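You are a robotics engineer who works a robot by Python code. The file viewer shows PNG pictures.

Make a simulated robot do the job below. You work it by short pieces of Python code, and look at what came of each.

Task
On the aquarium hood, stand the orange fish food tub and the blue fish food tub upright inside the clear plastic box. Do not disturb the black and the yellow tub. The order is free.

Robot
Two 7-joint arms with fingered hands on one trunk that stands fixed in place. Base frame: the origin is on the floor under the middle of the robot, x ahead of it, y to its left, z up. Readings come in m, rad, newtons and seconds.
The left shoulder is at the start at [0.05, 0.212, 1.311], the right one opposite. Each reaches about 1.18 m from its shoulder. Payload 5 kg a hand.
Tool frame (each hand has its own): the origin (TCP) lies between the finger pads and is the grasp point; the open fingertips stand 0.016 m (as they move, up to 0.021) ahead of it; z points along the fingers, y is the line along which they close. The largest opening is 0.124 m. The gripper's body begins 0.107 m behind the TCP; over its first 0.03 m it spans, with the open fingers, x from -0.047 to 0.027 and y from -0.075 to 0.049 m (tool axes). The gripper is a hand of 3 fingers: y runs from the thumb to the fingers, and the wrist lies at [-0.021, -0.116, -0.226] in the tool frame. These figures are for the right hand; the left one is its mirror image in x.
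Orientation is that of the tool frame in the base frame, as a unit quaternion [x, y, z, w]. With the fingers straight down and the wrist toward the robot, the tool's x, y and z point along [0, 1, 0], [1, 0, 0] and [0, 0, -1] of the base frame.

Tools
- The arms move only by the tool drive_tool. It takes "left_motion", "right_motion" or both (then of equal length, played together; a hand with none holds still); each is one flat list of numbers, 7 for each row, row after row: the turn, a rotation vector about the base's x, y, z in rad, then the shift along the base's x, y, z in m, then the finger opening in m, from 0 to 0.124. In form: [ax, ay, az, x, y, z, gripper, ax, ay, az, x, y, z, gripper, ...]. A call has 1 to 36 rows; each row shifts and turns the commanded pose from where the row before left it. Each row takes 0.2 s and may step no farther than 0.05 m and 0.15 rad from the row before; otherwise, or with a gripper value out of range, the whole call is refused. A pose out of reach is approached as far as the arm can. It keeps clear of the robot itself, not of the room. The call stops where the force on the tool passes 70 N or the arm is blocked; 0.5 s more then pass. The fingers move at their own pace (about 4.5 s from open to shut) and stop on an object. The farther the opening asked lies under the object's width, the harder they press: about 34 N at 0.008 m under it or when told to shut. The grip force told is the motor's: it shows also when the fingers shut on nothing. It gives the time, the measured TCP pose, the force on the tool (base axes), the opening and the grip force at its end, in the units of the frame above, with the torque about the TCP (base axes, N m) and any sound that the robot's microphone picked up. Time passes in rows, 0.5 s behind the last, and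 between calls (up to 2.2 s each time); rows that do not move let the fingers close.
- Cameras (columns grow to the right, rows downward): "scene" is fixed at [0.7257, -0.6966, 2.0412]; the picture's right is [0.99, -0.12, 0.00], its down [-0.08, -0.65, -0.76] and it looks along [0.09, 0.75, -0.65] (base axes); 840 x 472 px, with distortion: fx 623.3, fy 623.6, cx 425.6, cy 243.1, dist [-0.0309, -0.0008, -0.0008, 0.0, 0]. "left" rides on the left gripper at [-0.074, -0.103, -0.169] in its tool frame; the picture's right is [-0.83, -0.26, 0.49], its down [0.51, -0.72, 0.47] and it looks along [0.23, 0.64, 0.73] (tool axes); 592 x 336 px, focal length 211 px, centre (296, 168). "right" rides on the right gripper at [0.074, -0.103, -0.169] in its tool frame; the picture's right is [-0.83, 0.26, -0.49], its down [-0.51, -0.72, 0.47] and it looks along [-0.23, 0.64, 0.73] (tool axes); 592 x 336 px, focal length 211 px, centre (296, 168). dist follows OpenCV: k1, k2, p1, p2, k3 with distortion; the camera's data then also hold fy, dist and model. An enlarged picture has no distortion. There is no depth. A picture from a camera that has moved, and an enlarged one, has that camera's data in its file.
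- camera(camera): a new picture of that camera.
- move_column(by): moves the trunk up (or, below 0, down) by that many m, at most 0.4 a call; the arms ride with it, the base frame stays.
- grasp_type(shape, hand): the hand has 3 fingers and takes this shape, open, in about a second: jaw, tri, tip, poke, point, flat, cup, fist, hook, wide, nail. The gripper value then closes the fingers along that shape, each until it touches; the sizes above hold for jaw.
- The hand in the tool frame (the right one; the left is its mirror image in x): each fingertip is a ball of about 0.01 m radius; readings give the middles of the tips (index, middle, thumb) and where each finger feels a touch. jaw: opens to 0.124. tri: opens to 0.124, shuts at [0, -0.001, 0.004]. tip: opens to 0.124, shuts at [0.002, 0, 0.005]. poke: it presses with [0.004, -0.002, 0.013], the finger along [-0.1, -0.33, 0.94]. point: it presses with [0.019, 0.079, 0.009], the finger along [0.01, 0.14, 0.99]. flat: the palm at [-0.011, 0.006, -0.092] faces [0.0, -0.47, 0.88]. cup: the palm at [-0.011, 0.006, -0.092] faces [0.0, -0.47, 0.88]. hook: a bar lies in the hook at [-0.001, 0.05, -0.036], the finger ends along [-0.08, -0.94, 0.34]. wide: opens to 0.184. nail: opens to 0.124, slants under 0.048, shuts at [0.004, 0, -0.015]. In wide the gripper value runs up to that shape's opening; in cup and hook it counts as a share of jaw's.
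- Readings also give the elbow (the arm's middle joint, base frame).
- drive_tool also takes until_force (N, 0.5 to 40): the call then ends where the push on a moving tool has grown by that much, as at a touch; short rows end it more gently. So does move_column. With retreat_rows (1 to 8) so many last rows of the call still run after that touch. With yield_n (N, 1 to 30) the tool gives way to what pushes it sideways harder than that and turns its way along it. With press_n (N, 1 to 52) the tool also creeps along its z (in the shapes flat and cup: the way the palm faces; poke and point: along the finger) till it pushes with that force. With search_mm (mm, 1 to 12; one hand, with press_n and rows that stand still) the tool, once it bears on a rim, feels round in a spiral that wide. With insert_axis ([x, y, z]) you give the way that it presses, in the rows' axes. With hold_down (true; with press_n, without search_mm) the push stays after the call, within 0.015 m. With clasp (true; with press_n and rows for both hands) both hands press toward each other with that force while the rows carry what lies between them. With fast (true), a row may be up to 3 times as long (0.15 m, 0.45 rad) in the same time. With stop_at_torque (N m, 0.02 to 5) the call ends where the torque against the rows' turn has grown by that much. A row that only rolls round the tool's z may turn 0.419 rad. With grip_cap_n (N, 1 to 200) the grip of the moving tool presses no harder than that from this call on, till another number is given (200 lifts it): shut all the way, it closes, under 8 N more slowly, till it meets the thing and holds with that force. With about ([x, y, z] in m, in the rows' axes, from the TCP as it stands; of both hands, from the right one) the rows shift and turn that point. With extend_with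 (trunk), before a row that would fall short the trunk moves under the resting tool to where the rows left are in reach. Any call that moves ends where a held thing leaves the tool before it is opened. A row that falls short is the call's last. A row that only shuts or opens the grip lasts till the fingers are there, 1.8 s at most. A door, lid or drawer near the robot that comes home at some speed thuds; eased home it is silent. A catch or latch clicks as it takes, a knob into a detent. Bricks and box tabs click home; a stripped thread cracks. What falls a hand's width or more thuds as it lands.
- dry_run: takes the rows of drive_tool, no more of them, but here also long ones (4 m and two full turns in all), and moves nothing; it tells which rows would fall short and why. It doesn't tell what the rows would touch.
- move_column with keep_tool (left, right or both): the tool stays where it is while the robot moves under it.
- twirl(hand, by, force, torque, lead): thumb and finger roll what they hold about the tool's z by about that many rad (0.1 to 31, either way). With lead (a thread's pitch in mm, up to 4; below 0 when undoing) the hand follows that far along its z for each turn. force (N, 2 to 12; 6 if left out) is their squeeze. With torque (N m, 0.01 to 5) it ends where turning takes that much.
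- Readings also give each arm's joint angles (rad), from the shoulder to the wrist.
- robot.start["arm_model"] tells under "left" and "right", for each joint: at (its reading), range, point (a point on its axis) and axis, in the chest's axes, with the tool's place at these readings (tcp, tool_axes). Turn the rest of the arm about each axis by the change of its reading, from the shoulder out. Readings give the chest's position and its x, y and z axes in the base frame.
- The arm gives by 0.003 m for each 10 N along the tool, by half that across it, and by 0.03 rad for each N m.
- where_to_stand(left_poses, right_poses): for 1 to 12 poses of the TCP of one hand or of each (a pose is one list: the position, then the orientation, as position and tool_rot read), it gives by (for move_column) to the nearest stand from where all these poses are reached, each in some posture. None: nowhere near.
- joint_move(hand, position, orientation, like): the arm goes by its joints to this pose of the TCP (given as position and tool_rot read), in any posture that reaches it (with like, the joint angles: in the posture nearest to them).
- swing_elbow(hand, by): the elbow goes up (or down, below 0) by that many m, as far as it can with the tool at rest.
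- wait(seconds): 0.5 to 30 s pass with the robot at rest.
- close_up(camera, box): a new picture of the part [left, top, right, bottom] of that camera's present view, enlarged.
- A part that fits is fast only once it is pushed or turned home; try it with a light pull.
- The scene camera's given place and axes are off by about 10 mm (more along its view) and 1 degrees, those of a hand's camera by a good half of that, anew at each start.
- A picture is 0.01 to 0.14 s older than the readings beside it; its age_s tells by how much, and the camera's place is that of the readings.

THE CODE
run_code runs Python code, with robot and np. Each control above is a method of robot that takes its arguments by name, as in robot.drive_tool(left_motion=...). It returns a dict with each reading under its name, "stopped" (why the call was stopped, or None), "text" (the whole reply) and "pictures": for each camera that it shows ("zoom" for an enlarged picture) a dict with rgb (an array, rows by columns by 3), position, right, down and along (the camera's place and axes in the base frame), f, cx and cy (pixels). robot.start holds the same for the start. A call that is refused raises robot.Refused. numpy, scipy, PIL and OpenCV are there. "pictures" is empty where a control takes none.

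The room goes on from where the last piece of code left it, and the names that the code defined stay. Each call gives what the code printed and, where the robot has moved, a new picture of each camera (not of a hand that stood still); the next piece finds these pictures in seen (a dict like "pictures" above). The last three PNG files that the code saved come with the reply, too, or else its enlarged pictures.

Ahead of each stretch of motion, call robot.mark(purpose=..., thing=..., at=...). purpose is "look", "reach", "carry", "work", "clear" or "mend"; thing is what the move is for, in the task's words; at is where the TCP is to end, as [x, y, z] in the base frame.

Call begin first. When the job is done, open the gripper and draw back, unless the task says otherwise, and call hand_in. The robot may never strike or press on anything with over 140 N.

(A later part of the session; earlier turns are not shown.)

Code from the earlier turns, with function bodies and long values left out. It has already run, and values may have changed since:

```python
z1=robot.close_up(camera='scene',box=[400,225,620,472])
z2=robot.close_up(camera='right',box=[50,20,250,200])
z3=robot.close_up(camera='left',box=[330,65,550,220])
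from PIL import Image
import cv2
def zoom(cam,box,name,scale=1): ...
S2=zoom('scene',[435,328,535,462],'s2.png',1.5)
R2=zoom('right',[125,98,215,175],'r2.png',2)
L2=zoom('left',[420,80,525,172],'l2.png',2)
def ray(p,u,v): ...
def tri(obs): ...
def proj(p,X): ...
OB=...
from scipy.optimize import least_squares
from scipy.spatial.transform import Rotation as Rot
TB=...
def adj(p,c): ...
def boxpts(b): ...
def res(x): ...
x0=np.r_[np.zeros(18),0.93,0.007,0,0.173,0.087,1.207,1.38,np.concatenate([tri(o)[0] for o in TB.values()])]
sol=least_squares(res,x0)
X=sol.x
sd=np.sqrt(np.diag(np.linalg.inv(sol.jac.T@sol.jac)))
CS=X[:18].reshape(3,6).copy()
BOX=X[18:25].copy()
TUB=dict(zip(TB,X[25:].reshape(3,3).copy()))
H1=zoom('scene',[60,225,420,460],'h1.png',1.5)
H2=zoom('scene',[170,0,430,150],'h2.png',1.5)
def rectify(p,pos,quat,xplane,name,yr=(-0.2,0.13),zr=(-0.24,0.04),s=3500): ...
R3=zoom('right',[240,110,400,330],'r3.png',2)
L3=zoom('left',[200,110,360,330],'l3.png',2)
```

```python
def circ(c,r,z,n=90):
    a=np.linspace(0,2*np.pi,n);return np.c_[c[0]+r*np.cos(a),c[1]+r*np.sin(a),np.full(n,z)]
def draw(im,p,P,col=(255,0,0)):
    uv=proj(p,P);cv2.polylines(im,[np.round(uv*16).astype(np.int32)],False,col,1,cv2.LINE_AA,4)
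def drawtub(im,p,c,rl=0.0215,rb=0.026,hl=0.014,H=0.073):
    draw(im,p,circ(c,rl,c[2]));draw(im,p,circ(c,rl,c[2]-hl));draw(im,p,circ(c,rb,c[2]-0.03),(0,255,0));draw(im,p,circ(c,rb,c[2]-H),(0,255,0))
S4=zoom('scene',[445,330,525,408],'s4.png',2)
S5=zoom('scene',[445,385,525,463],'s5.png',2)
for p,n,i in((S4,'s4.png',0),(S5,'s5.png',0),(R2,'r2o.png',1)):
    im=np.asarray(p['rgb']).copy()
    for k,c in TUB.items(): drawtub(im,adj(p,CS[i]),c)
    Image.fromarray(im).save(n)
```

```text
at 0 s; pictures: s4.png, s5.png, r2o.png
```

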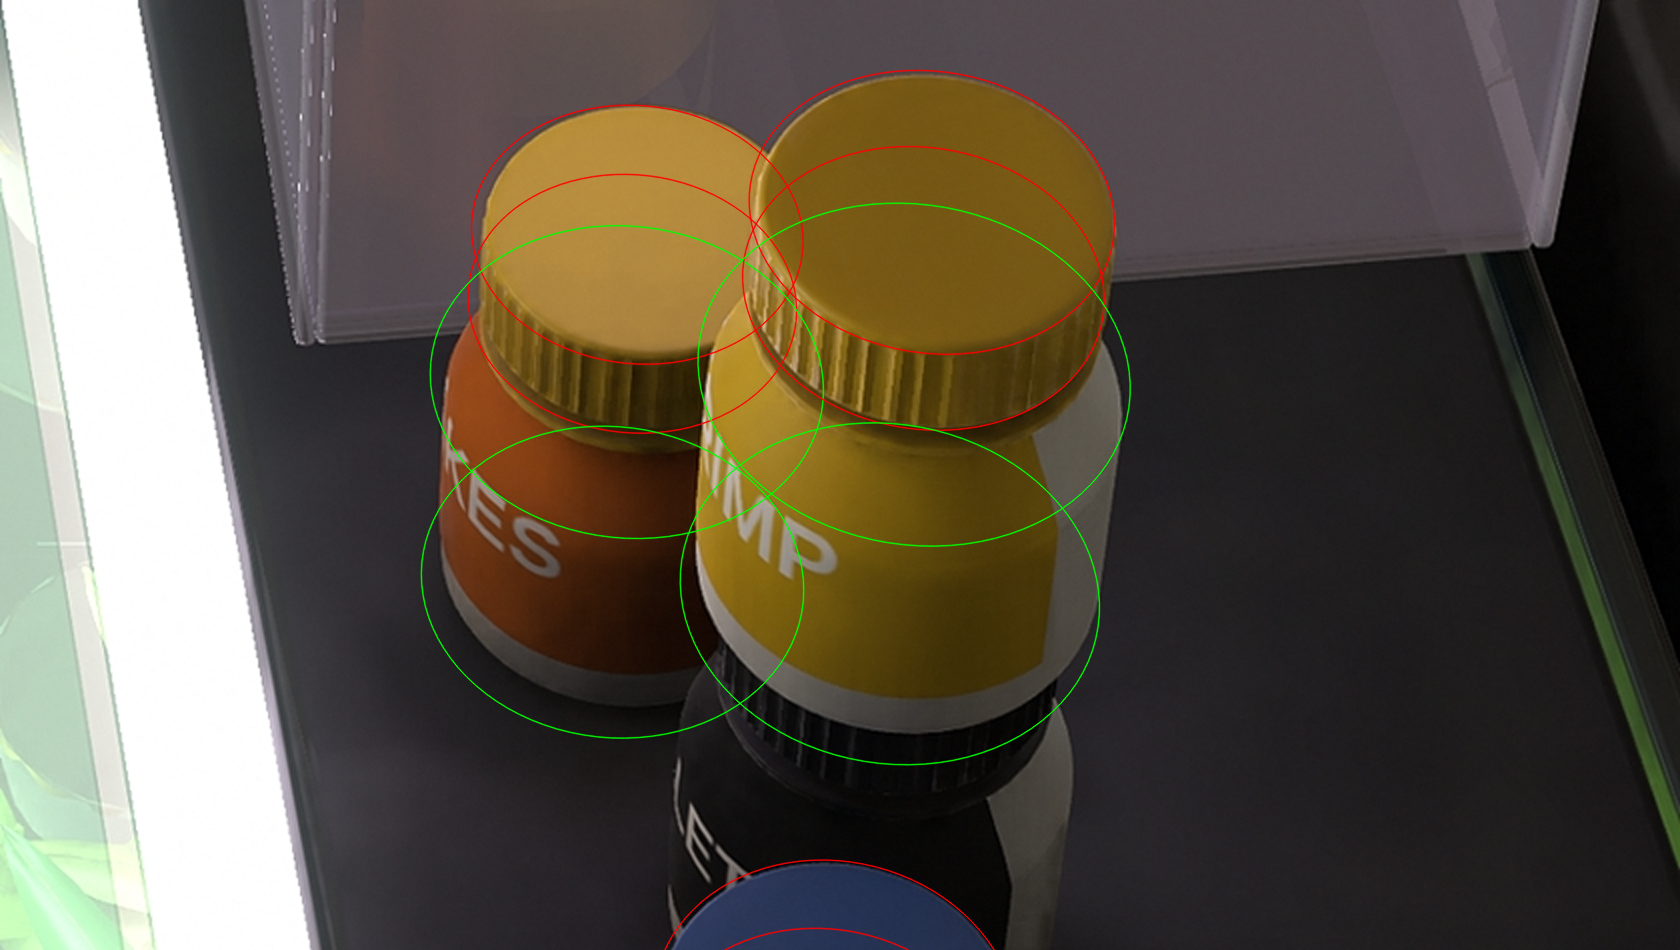

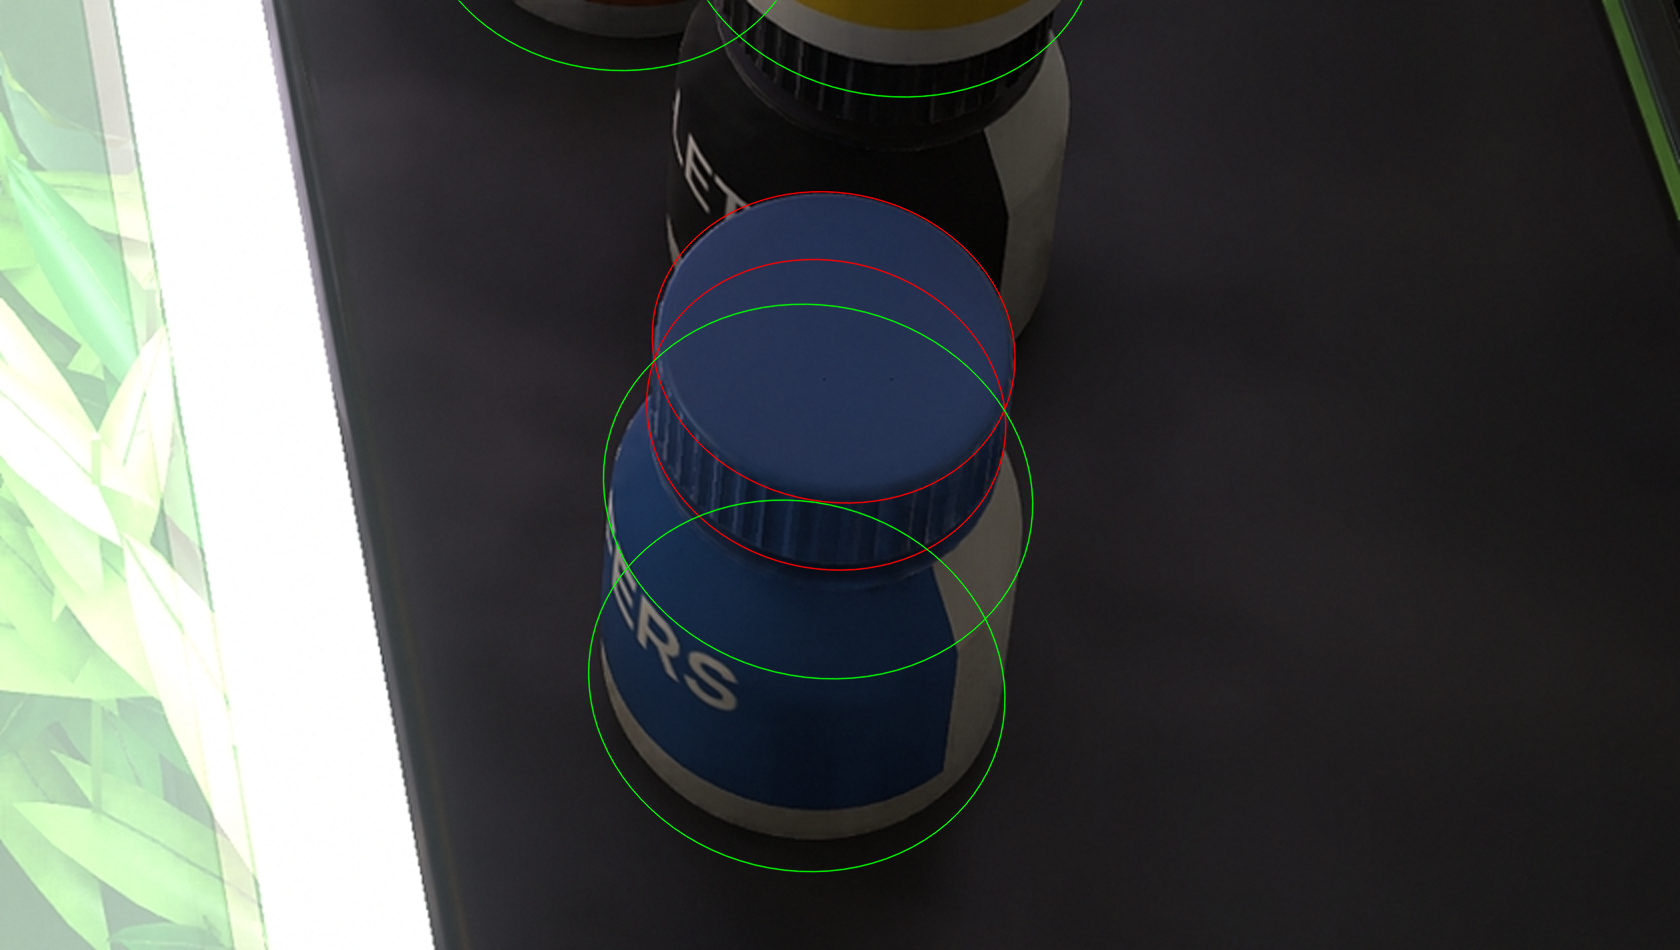

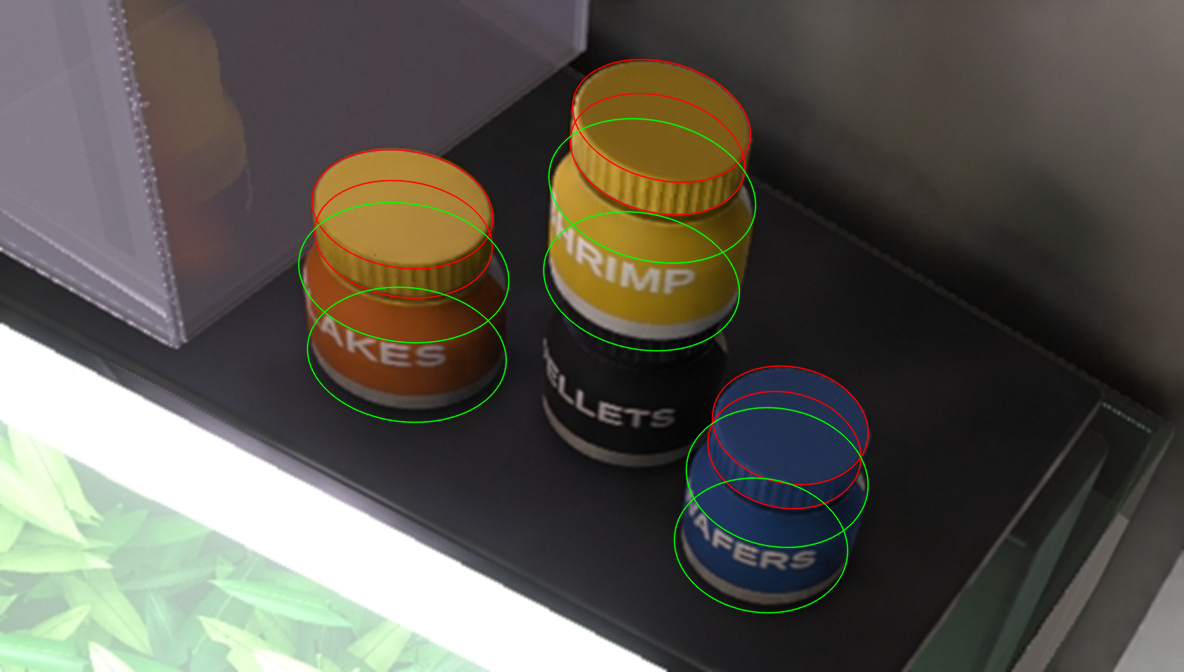

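```python
R0=Rot.from_quat([0.70711,0.70711,0,0])
def ori(tilt=0,yaw=0,roll=0): # degrees; tilt>0: fingers point ahead
    return Rot.from_euler('z',yaw,degrees=True)*Rot.from_euler('x',roll,degrees=True)*Rot.from_euler('y',-tilt,degrees=True)*R0
ST=dict(robot.start)
def pose(h): return np.array(ST[h+'_position']),Rot.from_quat(ST[h+'_tool_rot'])
def longrows(h,wps):
    p,R=pose(h);rows=[]
    for q,Q,g in wps:
        rows+=list((Q*R.inv()).as_rotvec())+list(np.array(q)-p)+[g];p,R=np.array(q),Q
    return [float(a) for a in rows]
for h,t in(('left','orange'),('right','blue')):
  for tilt,dx in((6,0.033),(-6,-0.033)):
    c=TUB[t];O=ori(tilt,-2)
    w=[([c[0],c[1],1.42],O,.06),([c[0],c[1],1.28],O,.06),([c[0],c[1],1.48],O,.06),([BOX[0]+dx,BOX[1],1.48],O,.06),([BOX[0]+dx,BOX[1],1.283],O,.06)]
    print(h,tilt,robot.dry_run(**{h+'_motion':longrows(h,w)})['text'])
Z=[z['pictures']['zoom'] for z in(z1,z2,z3)]
print('holder',tri([(adj(Z[0],CS[0]),584,250),(adj(Z[1],CS[1]),433,131)]),tri([(adj(Z[0],CS[0]),568,142),(adj(Z[1],CS[1]),405,79)]))
```

```text
left 6 every row is in reach
left fingertips at the last pose, as now bent (base frame): [[1.039, -0.005, 1.287], [1.04, 0.02, 1.286], [0.897, 0.009, 1.274]]
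left -6 every row is in reach
left fingertips at the last pose, as now bent (base frame): [[0.973, -0.005, 1.272], [0.973, 0.02, 1.271], [0.831, 0.009, 1.289]]
right 6 right hand would fall short: row 4, 5 (row 4: joint 2 at its end (1 is at the shoulder); short by 0.214 m and 0.0 rad; another posture of the arm reaches the last pose; with extend_with the robot looks for a place from which the rows are in reach)
right fingertips at the last pose, as now bent (base frame): [[1.04, 0.012, 1.287], [1.04, -0.013, 1.286], [0.897, 0.008, 1.273]]
right -6 right hand would fall short: row 1, 3, 4, 5 (row 1: joint 2 at its end (1 is at the shoulder); short by 0.021 m and 0.0 rad; another posture of the arm reaches the last pose; with extend_with the robot looks for a place from which the rows are in reach)
right fingertips at the last pose, as now bent (base frame): [[0.973, 0.012, 1.272], [0.973, -0.013, 1.271], [0.831, 0.008, 1.289]]
holder (array([ 1.0226, -0.2085,  1.4005]), [0.0004, 0.0004]) (array([ 1.0213, -0.1532,  1.4504]), [0.0, 0.0])
at 0 s; pictures: scene
```

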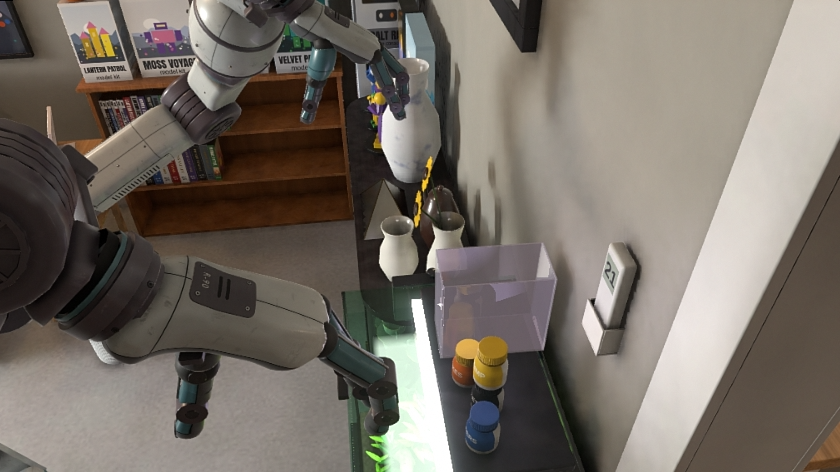

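```python
h='left'
for s in (1,-1):
  for yb in(-20,-45):
    w=[]
    for t,tilt,dx,yw in(('orange',6*s,0.033*s,-4),('blue',-6*s,-0.033*s,yb)):
        c=TUB[t];O=ori(tilt,-2);G=ori(tilt,yw)
        w+=[([c[0],c[1],1.42],G,.06),([c[0],c[1],1.28],G,.06),([c[0],c[1],1.48],G,.06),([BOX[0]+dx,BOX[1],1.48],O,.06),([BOX[0]+dx,BOX[1],1.283],O,.06),([BOX[0]+dx,BOX[1],1.43],O,.06)]
    print(s,yb,robot.dry_run(**{h+'_motion':longrows(h,w)})['text'])
```

```text
1 -20 left hand would fall short: row 9 (row 9: the arm is stretched; short by 0.006 m and 0.0 rad; another posture of the arm reaches the last pose; with extend_with the robot looks for a place from which the rows are in reach)
left fingertips at the last pose, as now bent (base frame): [[0.973, -0.005, 1.419], [0.973, 0.02, 1.418], [0.831, 0.009, 1.436]]
1 -45 left hand would fall short: row 9 (row 9: the arm is stretched; short by 0.038 m and 0.0 rad; another posture of the arm reaches the last pose; with extend_with the robot looks for a place from which the rows are in reach)
left fingertips at the last pose, as now bent (base frame): [[0.973, -0.005, 1.419], [0.973, 0.02, 1.418], [0.831, 0.009, 1.436]]
-1 -20 every row is in reach
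left fingertips at the last pose, as now bent (base frame): [[1.039, -0.005, 1.434], [1.04, 0.02, 1.433], [0.897, 0.009, 1.421]]
-1 -45 every row is in reach
left fingertips at the last pose, as now bent (base frame): [[1.039, -0.005, 1.434], [1.04, 0.02, 1.433], [0.897, 0.009, 1.421]]
at 0 s; pictures: scene
```

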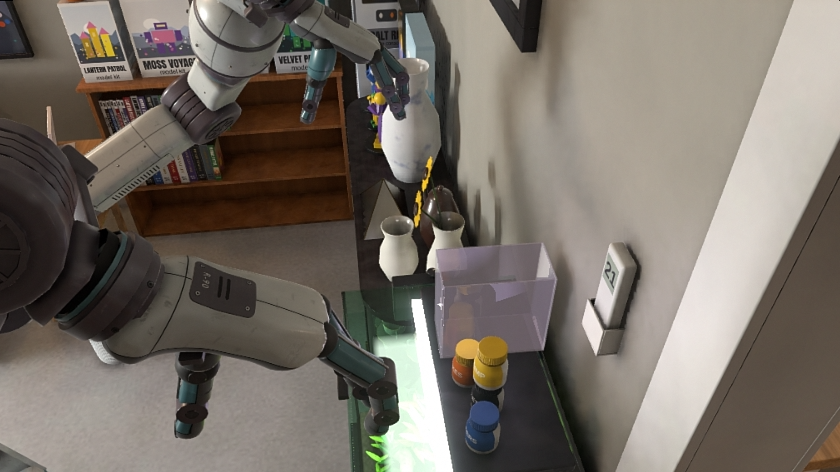

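```python
from scipy.interpolate import PchipInterpolator
CMD={'p':np.array(ST['left_position']),'R':Rot.from_quat(ST['left_tool_rot'])}
def show(r):
    print({k:v for k,v in r.items() if k.startswith('left') or k in('stopped','time','chest position')})
def mkrows(pts,Q,g,speed=0.03,n=None,rspan=(0,1)):
    P=np.array([CMD['p']]+[np.array(q,float) for q in pts])
    s=np.r_[0,np.cumsum(np.linalg.norm(np.diff(P,axis=0),axis=1)+1e-9)]
    f=PchipInterpolator(s/s[-1],P)
    rv=(Q*CMD['R'].inv()).as_rotvec()
    if n is None: n=int(min(36,max(3,np.ceil(1.5*s[-1]/speed),np.ceil(1.5*np.linalg.norm(rv)/0.1/(rspan[1]-rspan[0])))))
    t=np.linspace(0,1,n+1);u=3*t**2-2*t**3
    w=np.clip((u-rspan[0])/(rspan[1]-rspan[0]),0,1)
    path=f(u);rows=np.c_[np.diff(w)[:,None]*rv,np.diff(path,axis=0),np.full(n,g)]
    return rows,path
def go(pts,Q,g,speed=0.03,n=None,rspan=(0,1),**kw):
    global ST
    rows,path=mkrows(pts,Q,g,speed,n,rspan)
    r=robot.drive_tool(left_motion=[float(a) for a in rows.ravel()],**kw)
    ST.update(r)
    if r['stopped']: CMD['p'],CMD['R']=pose('left')
    else: CMD['p'],CMD['R']=path[-1],Q
    show(r);return r
c=TUB['orange']
robot.mark(purpose='reach',thing='orange fish food tub',at=[float(c[0]),float(c[1]),1.281])
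r=robot.grasp_type(shape='tip',hand='left');ST.update(r);show(r)
r=go([[c[0],c[1],1.42]],ori(-5,-4),0.06,speed=0.04)
```

```text
{'stopped': None, 'time': 0.9, 'left_position': [0.7313, 0.1841, 1.5706], 'left_tool_rot': [0.707, 0.707, -0.001, 0.001], 'left_contact_force': [-0.5, -0.4, 0.2], 'left_ft_torque': [-0.03, -0.02, 0.03], 'left_grip_width': 0.1188, 'left_finger_force': 0.1, 'left_shape': 'tip', 'left_fingertips': [[-0.0012, 0.0667, 0.0034], [0.0131, -0.0047, -0.0514], [-0.0002, -0.0721, 0.002]], 'left_joint angles': [2.246, 0.565, -0.937, 1.417, 1.211, -1.963, 0.695], 'left_elbow': [0.4422, 0.4434, 1.4659], 'chest position': [0.0323, 0.0003, 1.3176]}
{'stopped': None, 'time': 4.0, 'left_position': [0.882, -0.0803, 1.4202], 'left_tool_rot': [0.731, 0.681, -0.029, -0.032], 'left_contact_force': [0.4, -0.4, 0.8], 'left_ft_torque': [0.01, -0.03, -0.03], 'left_grip_width': 0.0601, 'left_finger_force': 0.2, 'left_shape': 'tip', 'left_fingertips': [[0.0001, 0.0389, 0.005], [0.0132, -0.0034, -0.0571], [0.0, -0.0407, 0.0044]], 'left_joint angles': [2.206, 0.106, -1.248, 0.927, 1.211, -1.613, 0.705], 'left_elbow': [0.5063, 0.2309, 1.4609], "left joints allow a turn about the tool's z of": [1.222, -1.047], 'chest position': [0.0311, 0.0005, 1.3186]}
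at 4 s; pictures: scene, left
```

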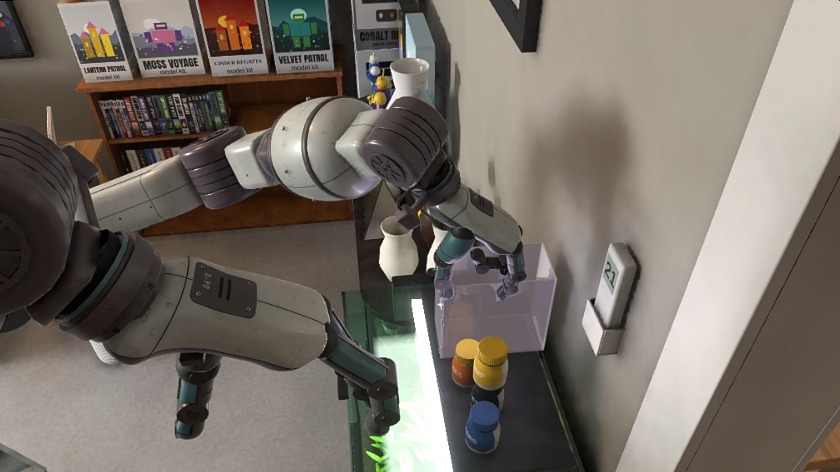

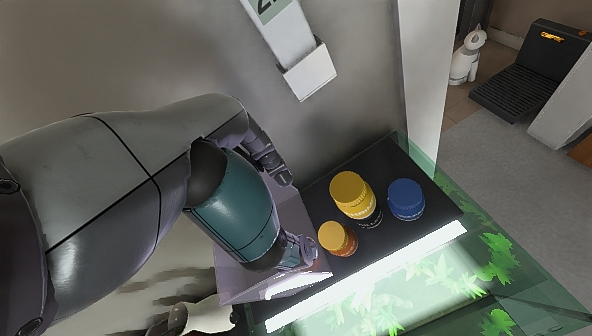

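```python
ST1=dict(ST)
S6=zoom('scene',[380,160,580,320],'s6.png',1.5)
L6=zoom('left',[200,155,440,315],'l6.png',2.5)
R6=zoom('right',[0,0,260,150],'r6.png',2.5)
print({k:v for k,v in L6.items() if k!='rgb'},{k:v for k,v in R6.items() if k!='rgb'})
def tips(st,h='left'): return Rot.from_quat(st[h+'_tool_rot']).apply(st[h+'_fingertips'])+st[h+'_position']
for p,i in((S6,0),(R6,1),(L6,2)):
    print(proj(adj(p,CS[i]),tips(ST1)))
print({k:proj(adj(L6,CS[2]),v) for k,v in {**TUB,**boxpts(BOX)}.items()})
```

```text
{'position': array([ 0.7883, -0.1472,  1.5964]), 'right': array([-0.3615, -0.807 , -0.4671]), 'down': array([-0.7226,  0.5591, -0.4066]), 'along': array([ 0.5893,  0.1905, -0.7852]), 'f': 1107.75, 'cx': 614.0, 'cy': 68.25, 'age_s': 0.03} {'position': array([ 0.5485, -0.3292,  1.802 ]), 'right': array([ 0.2609, -0.8304,  0.4924]), 'down': array([-0.7215, -0.5066, -0.472 ]), 'along': array([ 0.6414, -0.2322, -0.7312]), 'f': 1181.5, 'cx': 1657.5, 'cy': 940.75, 'age_s': 0.024}
[[717.4332 578.7233]
 [610.5129 405.8881]
 [474.6422 574.2166]]
[[901.5357 421.8807]
 [787.4827 283.4812]
 [732.8556 495.179 ]]
[[530.7122 141.2309]
 [294.1972 219.3899]
 [630.2762 506.9008]]
{'orange': array([802.363 , 419.9274]), 'yellow': array([876.1766, 162.145 ]), 'blue': array([1182.9246,  194.3906]), 'top near left': array([208.6973, 777.397 ]), 'top near right': array([536.5453, 605.1623]), 'top far left': array([144.947 , 145.3566]), 'top far right': array([365.7567,  -7.0236]), 'bot near left': array([584.4134, 734.905 ]), 'bot near right': array([808.1479, 625.1031]), 'bot far left': array([457.4973, 289.0003]), 'bot far right': array([626.1981, 186.5088])}
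at 4 s; pictures: s6.png, l6.png, r6.png
```

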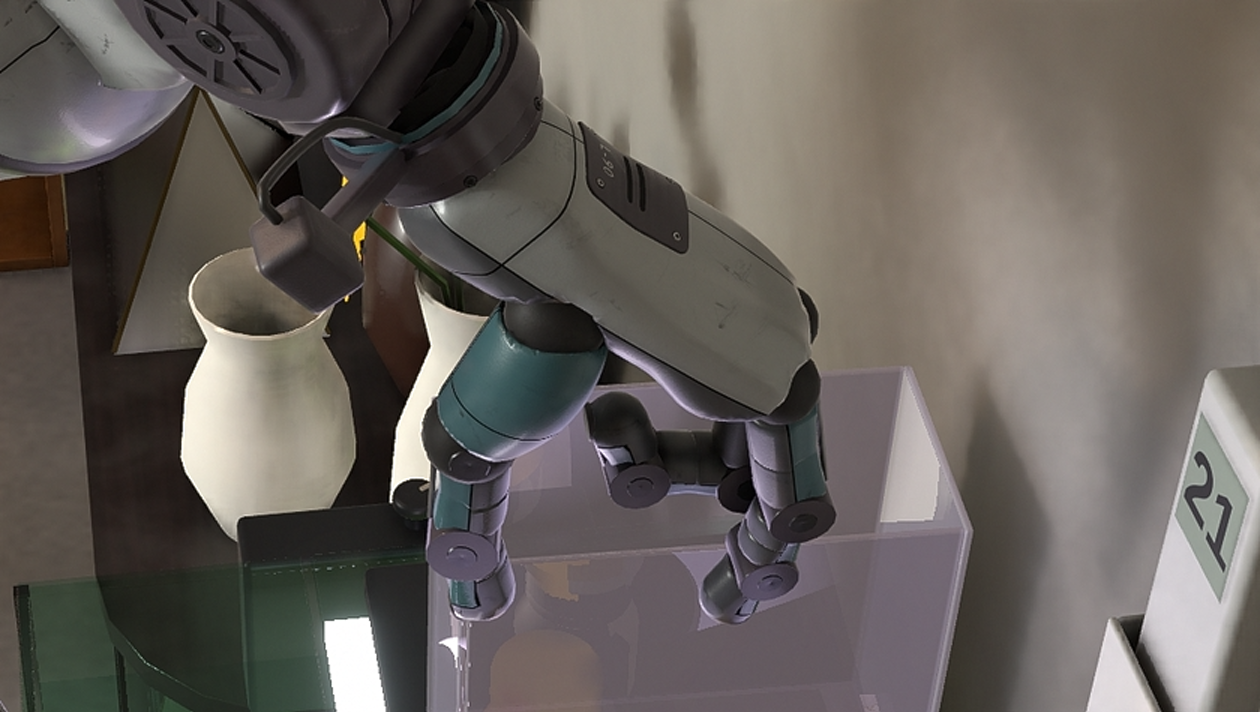

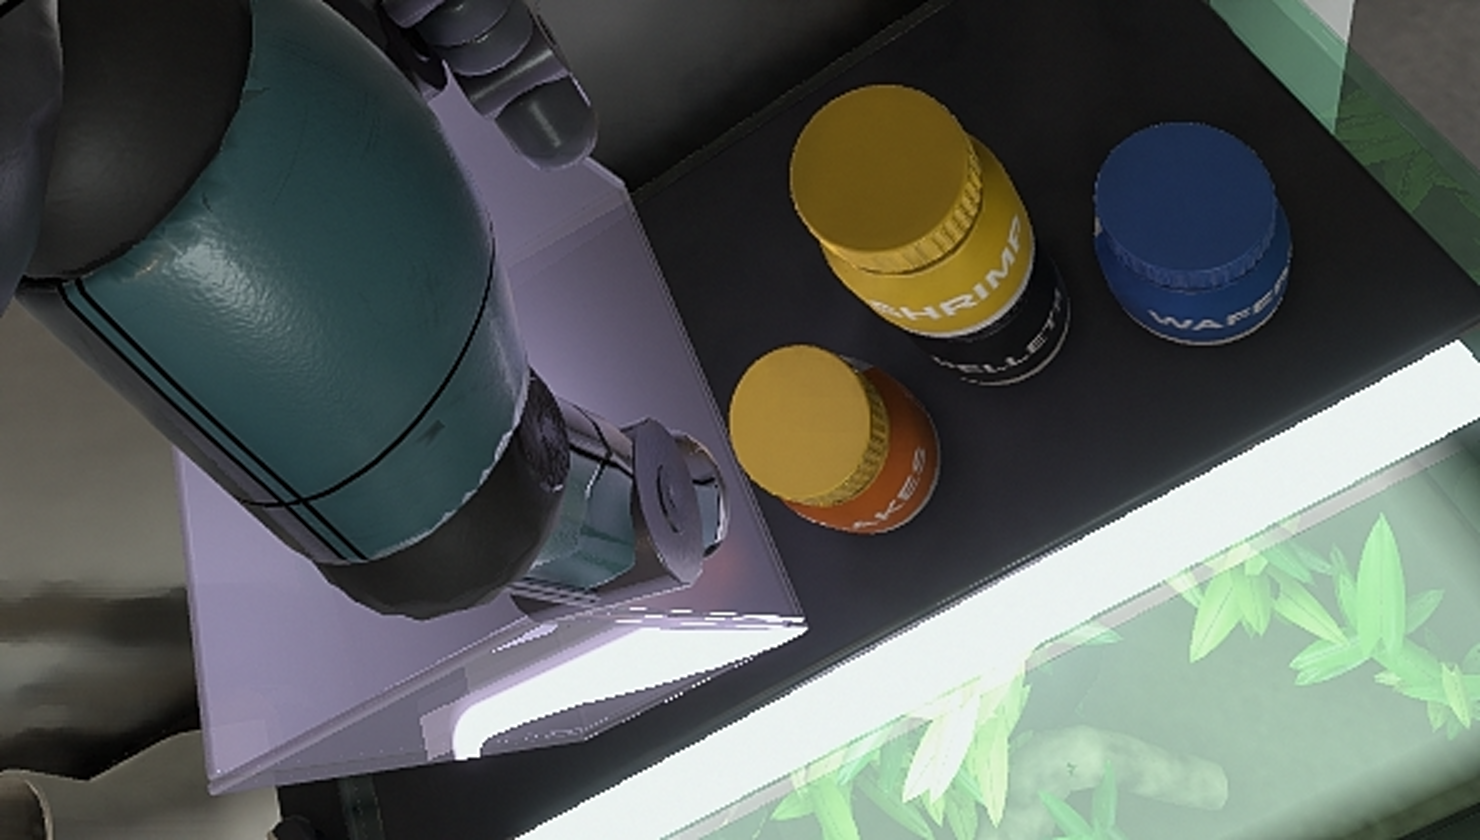

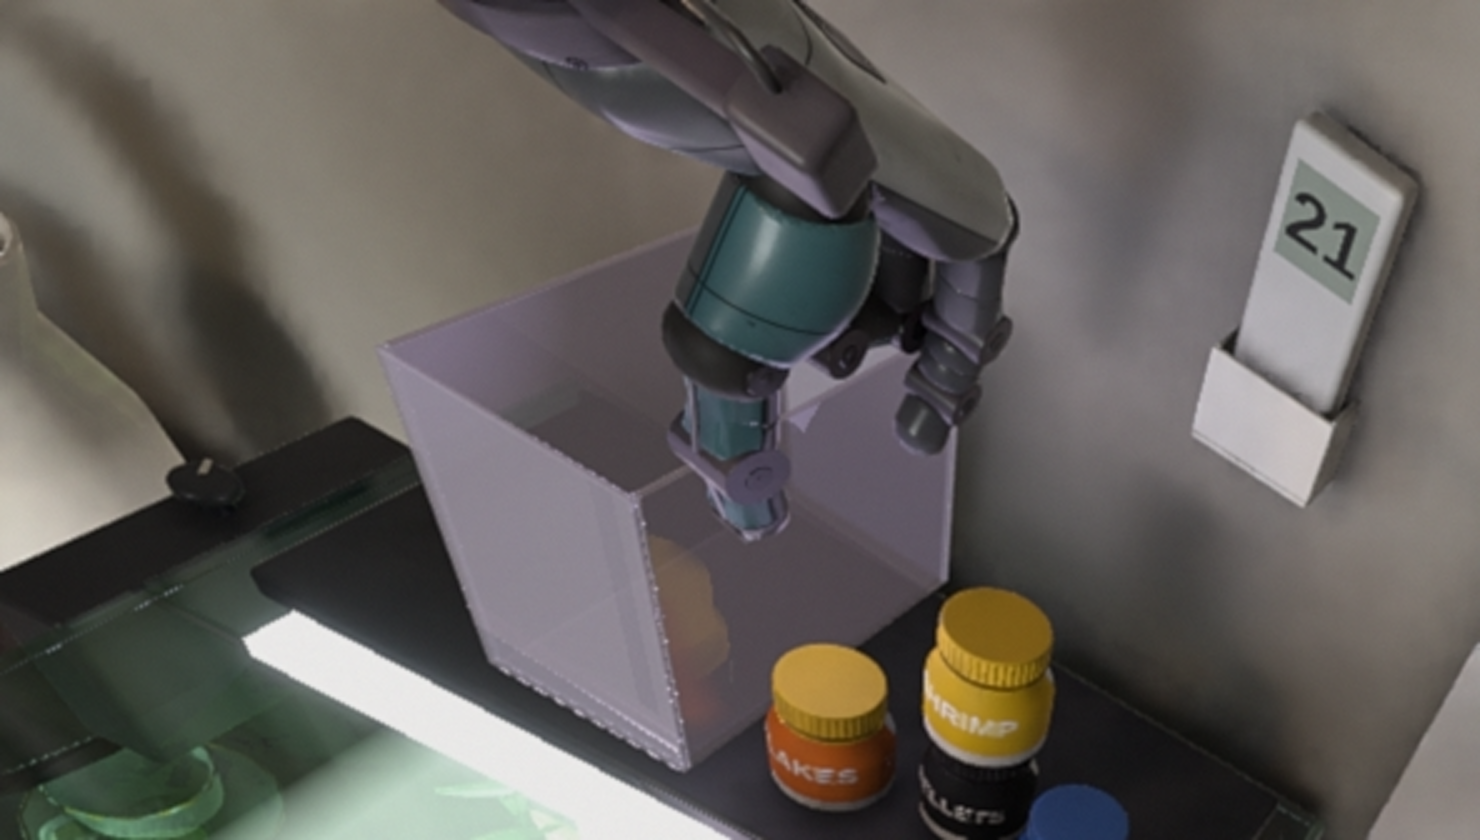

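```python
def adj2(p,c):
    M=np.array([p['right'],p['down'],p['along']]).T
    return adj(p,np.r_[M@c[:3],M@c[3:6]])
OBS=[] # cam, picture, name or xyz, u, v, sigma(px)
for k,o in {**OB,**TB}.items():
    for i,(p,u,v) in enumerate(o):
        OBS.append((i,p,k,u,v,(1.5 if k in TB else 2.5) if not(k=='bot far right' and i==2) else 8))
T1=tips(ST1);T0l=tips(robot.start);T0r=tips(robot.start,'right')
OBS+=[(0,S6,T1[0],726,594,3),(0,S6,T1[1],617,421,3),(0,S6,T1[2],483,586,3),(1,R6,T1[0],921,423,3),(1,R6,T1[2],750,503,3),(2,L6,T1[0],547,122,6),(2,L6,T1[2],665,497,12),
(0,H1,T0r[2],483,600,6),(0,H1,T0r[1],1045,595,6),(0,H2,T0l[2],667,556,4),(0,H2,T0l[0],1097,544,4),(1,R3,T0r[0],568,159,4),(1,R3,T0r[1],618,189,4),
(2,L6,'orange',800,423,1.5),(2,L6,'yellow',881,168,1.5),(2,L6,'blue',1186,197,1.5),(2,L6,'top near left',215,788,6),(2,L6,'bot near right',805,626,4),(2,L6,'bot far right',626,190,3),(2,L6,'bot near left',585,738,5)]
def bundle():
    global X,CS,BOX,TUB
    def res(x):
        cs=x[:18].reshape(3,6);P=boxpts(x[18:25]);r=[]
        for i,k in enumerate(TB):P[k]=x[25+3*i:28+3*i]
        for i,p,k,u,v,s in OBS:
            r+=list((proj(adj2(p,cs[i]),P[k] if isinstance(k,str) else k)-[u,v])/s)
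        r+=list(cs[0,:3]/[0.008,0.008,0.014])+list(cs[0,3:]/0.012)
        for i in(1,2): r+=list(cs[i,:3]/[0.004,0.004,0.007])+list(cs[i,3:]/0.008)
        return np.array(r)
    sol=least_squares(res,X,loss='soft_l1',f_scale=2);X=sol.x
    sd=np.sqrt(np.diag(np.linalg.inv(sol.jac.T@sol.jac)))
    CS=X[:18].reshape(3,6).copy(); BOX=X[18:25].copy(); TUB=dict(zip(TB,X[25:].reshape(3,3).copy()))
    print(CS);print(BOX,sd[18:25]);print(TUB,sd[25:]);print(sol.cost,np.round(sol.fun,1))
bundle()
rectify(adj2(S6,CS[0]),np.array(ST1['left_position']),ST1['left_tool_rot'],-0.014,'h3.png',yr=(-0.14,0.1),zr=(-0.2,0.04),s=4000)
def tool(P,st): return Rot.from_quat(st['left_tool_rot']).inv().apply(np.array(P)-st['left_position'])
a,b,l=adj2(S6,CS[0]),adj2(R6,CS[1]),adj2(L6,CS[2])
for n,o in {'thumb IP face':[(a,461,557),(b,760,477),(l,672,500)],'thumb MCP face':[(a,465,466),(b,766,381),(l,550,432)],'idx PIP face':[(a,803,521),(b,998,341)],'idx DIP face':[(a,770,581),(b,966,406)],'mid DIP face':[(a,639,486),(b,846,356)]}.items():
    x,e=tri(o);print(n,tool(x,ST1),e)
```

```text
[[-0.0006 -0.0053 -0.0045  0.0017  0.0123  0.0095]
 [-0.0032 -0.003   0.0018  0.0057 -0.0079  0.0006]
 [-0.0024  0.004   0.0023  0.0024  0.0073 -0.0086]]
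[ 0.9341  0.0123 -0.0343  0.1766  0.0876  1.2103  1.3801] [0.0008 0.0011 0.0031 0.0006 0.0005 0.0017 0.0012]
{'orange': array([ 0.8797, -0.0734,  1.2827]), 'yellow': array([ 0.9003, -0.1328,  1.3534]), 'blue': array([ 0.8804, -0.1926,  1.2815])} [0.0008 0.001  0.0016 0.0008 0.0009 0.0014 0.0008 0.0009 0.0017]
24.556387715332374 [ 0.1  0.1  0.1 -0.6  0.2  0.4 -0.2 -0.3  0.3 -0.3 -0.6  0.7  0.3  0.7
 -0.1  0.5 -0.3 -0.3 -0.1 -0.  -2.3  0.5  0.4 -0.1  0.9  1.  -0.6 -0.2
  0.2 -0.2  1.4 -0.4  1.4 -0.5  1.3 -0.1 -0.8  0.3 -1.2 -0.1 -0.6 -1.1
 -0.5 -0.2 -0.4  0.3 -1.7 -1.1 -0.4 -0.2  0.8  0.1  0.7  0.9 -0.   0.3
  0.4 -0.4  0.4  0.1 -0.1 -1.   0.6 -1.1 -0.2  0.1 -0.9  1.8  0.5 -0.4
  1.   0.6 -0.3 -0.4 -0.   0.2  0.3  0.4 -0.3  0.1  0.5  0.2  0.1 -0.2
 -0.4 -0.3  1.8  0.  -1.  -0.4 -0.6  0.4 -0.6  0.   0.8  0.6 -0.8 -1.1
  0.   0.1 -0.1 -0.7 -0.3  0.1  1.   0.8 -0.8 -0.7  0.3  0.7 -1.   0.1
 -0.6  1.   0.3  0.3  0.9 -1.1]
thumb IP face [-0.0115 -0.0511 -0.02  ] [0.0002, 0.0005, 0.0006]
thumb MCP face [-0.017  -0.0549 -0.0629] [0.0001, 0.0002, 0.0001]
idx PIP face [-0.0173  0.0523 -0.0433] [0.0001, 0.0001]
idx DIP face [-0.0108  0.0488 -0.0105] [0.0002, 0.0002]
mid DIP face [ 0.0051  0.005  -0.0357] [0.0002, 0.0002]
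at 4 s; pictures: h3.png
```

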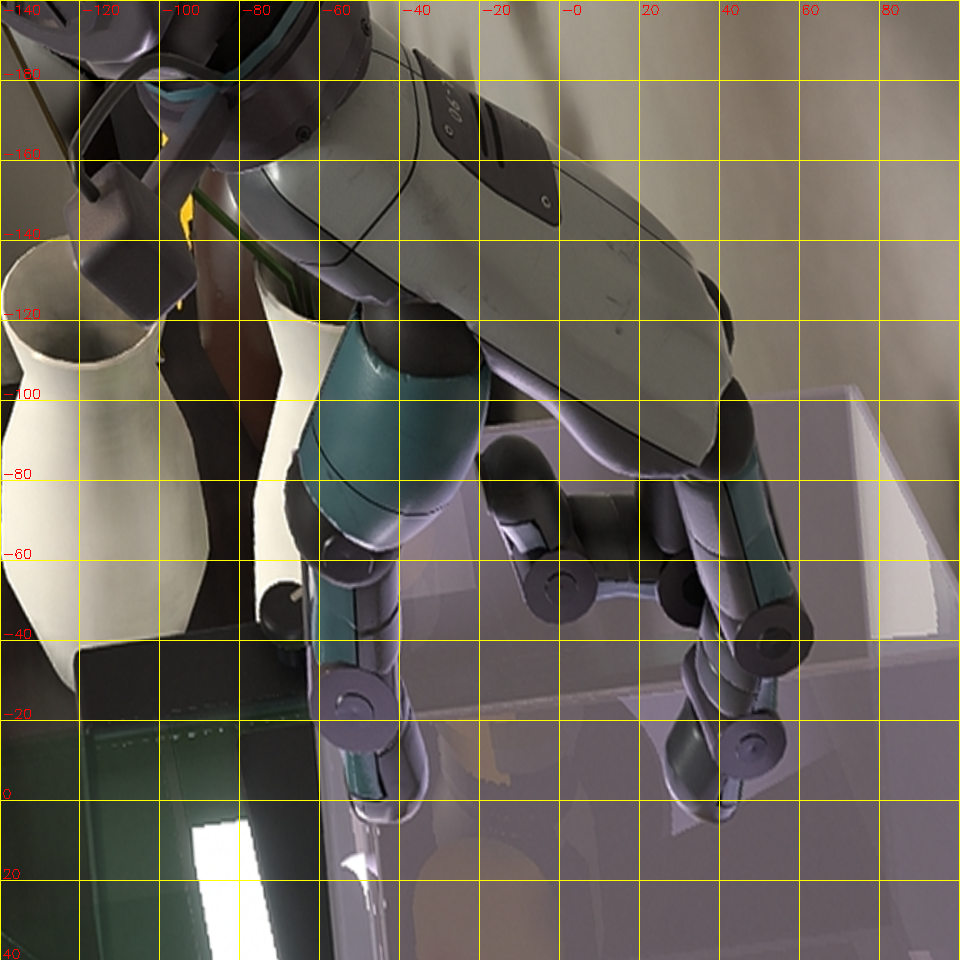

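```python
L7=zoom('left',[120,70,400,290],'l7.png',2.5)
def relP(P,p,Q,st): # world points seen from planned pose (p,Q), mapped to the pose st
    return Rot.from_quat(st['left_tool_rot']).apply(Q.inv().apply(np.array(P)-p))+st['left_position']
c=TUB['orange'];cy=TUB['yellow']
for pic,i,n in((S6,0,'o0.png'),(R6,1,'o1.png'),(L7,2,'o2.png')):
    im=np.asarray(pic['rgb']).copy();cam=adj2(pic,CS[i])
    for (t,yw,rl),col in(((-6,8,8),(255,0,0)),):
        Q=ori(t,yw,rl);p=c+[0,0,-0.007]-Q.apply([0,-0.0005,0.005])
        for r_,dz in((0.021,0),(0.021,0.014),(0.025,0.03),(0.025,0.07)):
            draw(im,cam,relP(circ(cy,r_,cy[2]-dz),p,Q,ST1),col)
        draw(im,cam,relP(circ(c,0.021,c[2]),p,Q,ST1),(0,255,0))
    Image.fromarray(im).save(n)
print(Q.apply([0,0,1]),p)
print(Q.inv().apply(circ(cy,0.021,cy[2],13)-p))
x,e=tri([(a,767,416),(b,975,260)]);print(tool(x,ST1),e)
```

```text
[-0.1228  0.1225 -0.9848] [ 0.8808 -0.0739  1.2806]
[[-0.0532  0.0232 -0.0839]
 [-0.0425  0.0221 -0.0822]
 [-0.0339  0.0157 -0.0804]
 [-0.0297  0.0058 -0.0787]
 [-0.031  -0.0049 -0.0778]
 [-0.0375 -0.0137 -0.0778]
 [-0.0474 -0.018  -0.0787]
 [-0.0581 -0.0169 -0.0804]
 [-0.0667 -0.0105 -0.0822]
 [-0.0709 -0.0006 -0.0839]
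 [-0.0696  0.0101 -0.0848]
 [-0.0631  0.0189 -0.0848]
 [-0.0532  0.0232 -0.0839]]
[-0.0156  0.034  -0.0821] [0.0017, 0.0017]
at 4 s; pictures: o0.png, o1.png, o2.png
```

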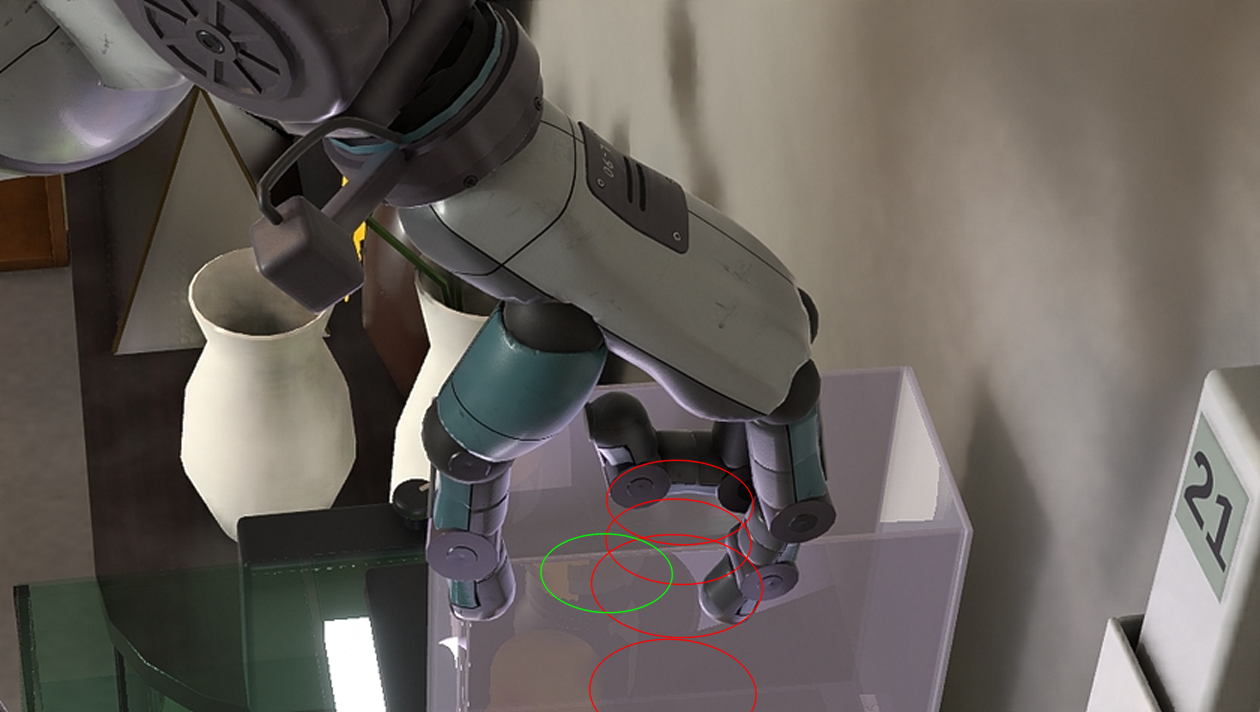

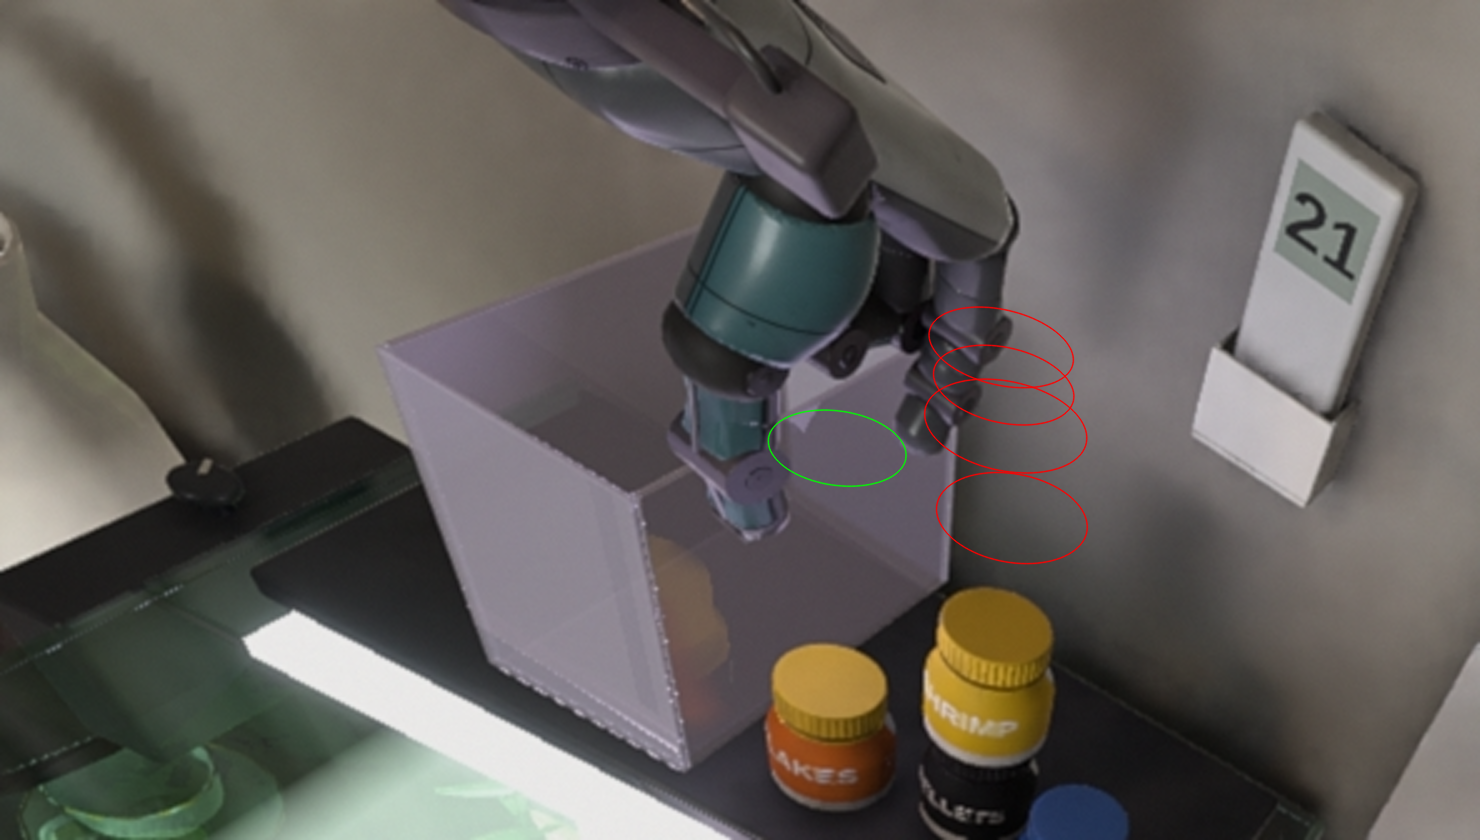

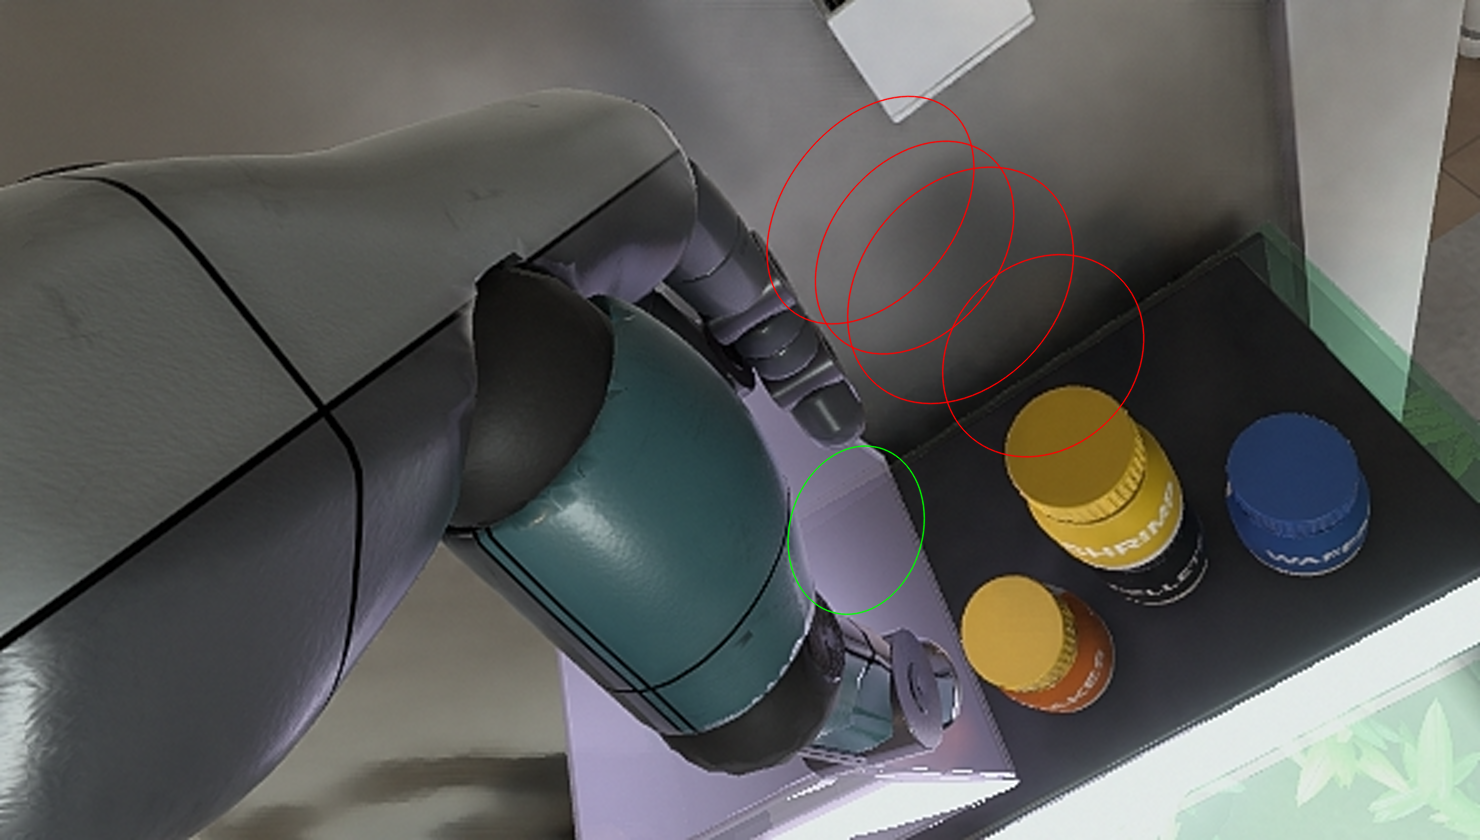

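```python
def bias(): return np.array(ST['left_position'])-CMD['p']
QO=ori(-6,4,9);c=TUB['orange']
pg=c+[0,0,-0.0075]-QO.apply([0,-0.0005,0.005]);print(pg,bias())
t=pg-bias()
r=go([[t[0],t[1],1.375],t],QO,0.06,speed=0.02,rspan=(0,0.45))
ST2=dict(ST)
S8=zoom('scene',[410,290,550,410],'s8.png',1.5)
L8=zoom('left',[230,120,390,280],'l8.png',2.5)
R8=zoom('right',[100,70,210,160],'r8.png',2)
print(tips(ST))
for pic,i,n in((S8,0,'s8.png'),(R8,1,'r8.png'),(L8,2,'l8.png')):
    im=np.asarray(pic['rgb']).copy();cam=adj2(pic,CS[i])
    for k,q in TUB.items(): draw(im,cam,circ(q,0.021,q[2]))
    for q in tips(ST):
        cv2.circle(im,tuple(int(a) for a in proj(cam,q)),int(cam['f']*0.0095/((q-cam['position'])@cam['along'])),(0,255,0),1)
    Image.fromarray(im).save(n)
```

```text
[ 0.8808 -0.0741  1.2801] [ 0.0015 -0.      0.0002]
{'stopped': None, 'time': 6.6, 'left_position': [0.8787, -0.0736, 1.2795], 'left_tool_rot': [0.674, 0.733, 0.015, -0.091], 'left_contact_force': [0.2, -0.4, 0.3], 'left_ft_torque': [0.03, 0.0, 0.04], 'left_grip_width': 0.0601, 'left_finger_force': 0.0, 'left_shape': 'tip', 'left_fingertips': [[0.0001, 0.0389, 0.005], [0.0132, -0.0034, -0.0571], [0.0, -0.0407, 0.0044]], 'left_joint angles': [2.103, 0.129, -1.405, 1.08, 1.107, -1.646, 0.916], 'left_elbow': [0.5197, 0.2386, 1.4028], "left joints allow a turn about the tool's z of": [1.571, -1.047], 'chest position': [0.0324, 0.0002, 1.3171]}
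[[ 0.9167 -0.0692  1.2707]
 [ 0.8808 -0.0692  1.338 ]
 [ 0.8379 -0.0767  1.2793]]
at 7 s; pictures: scene, left, s8.png, r8.png, l8.png
```

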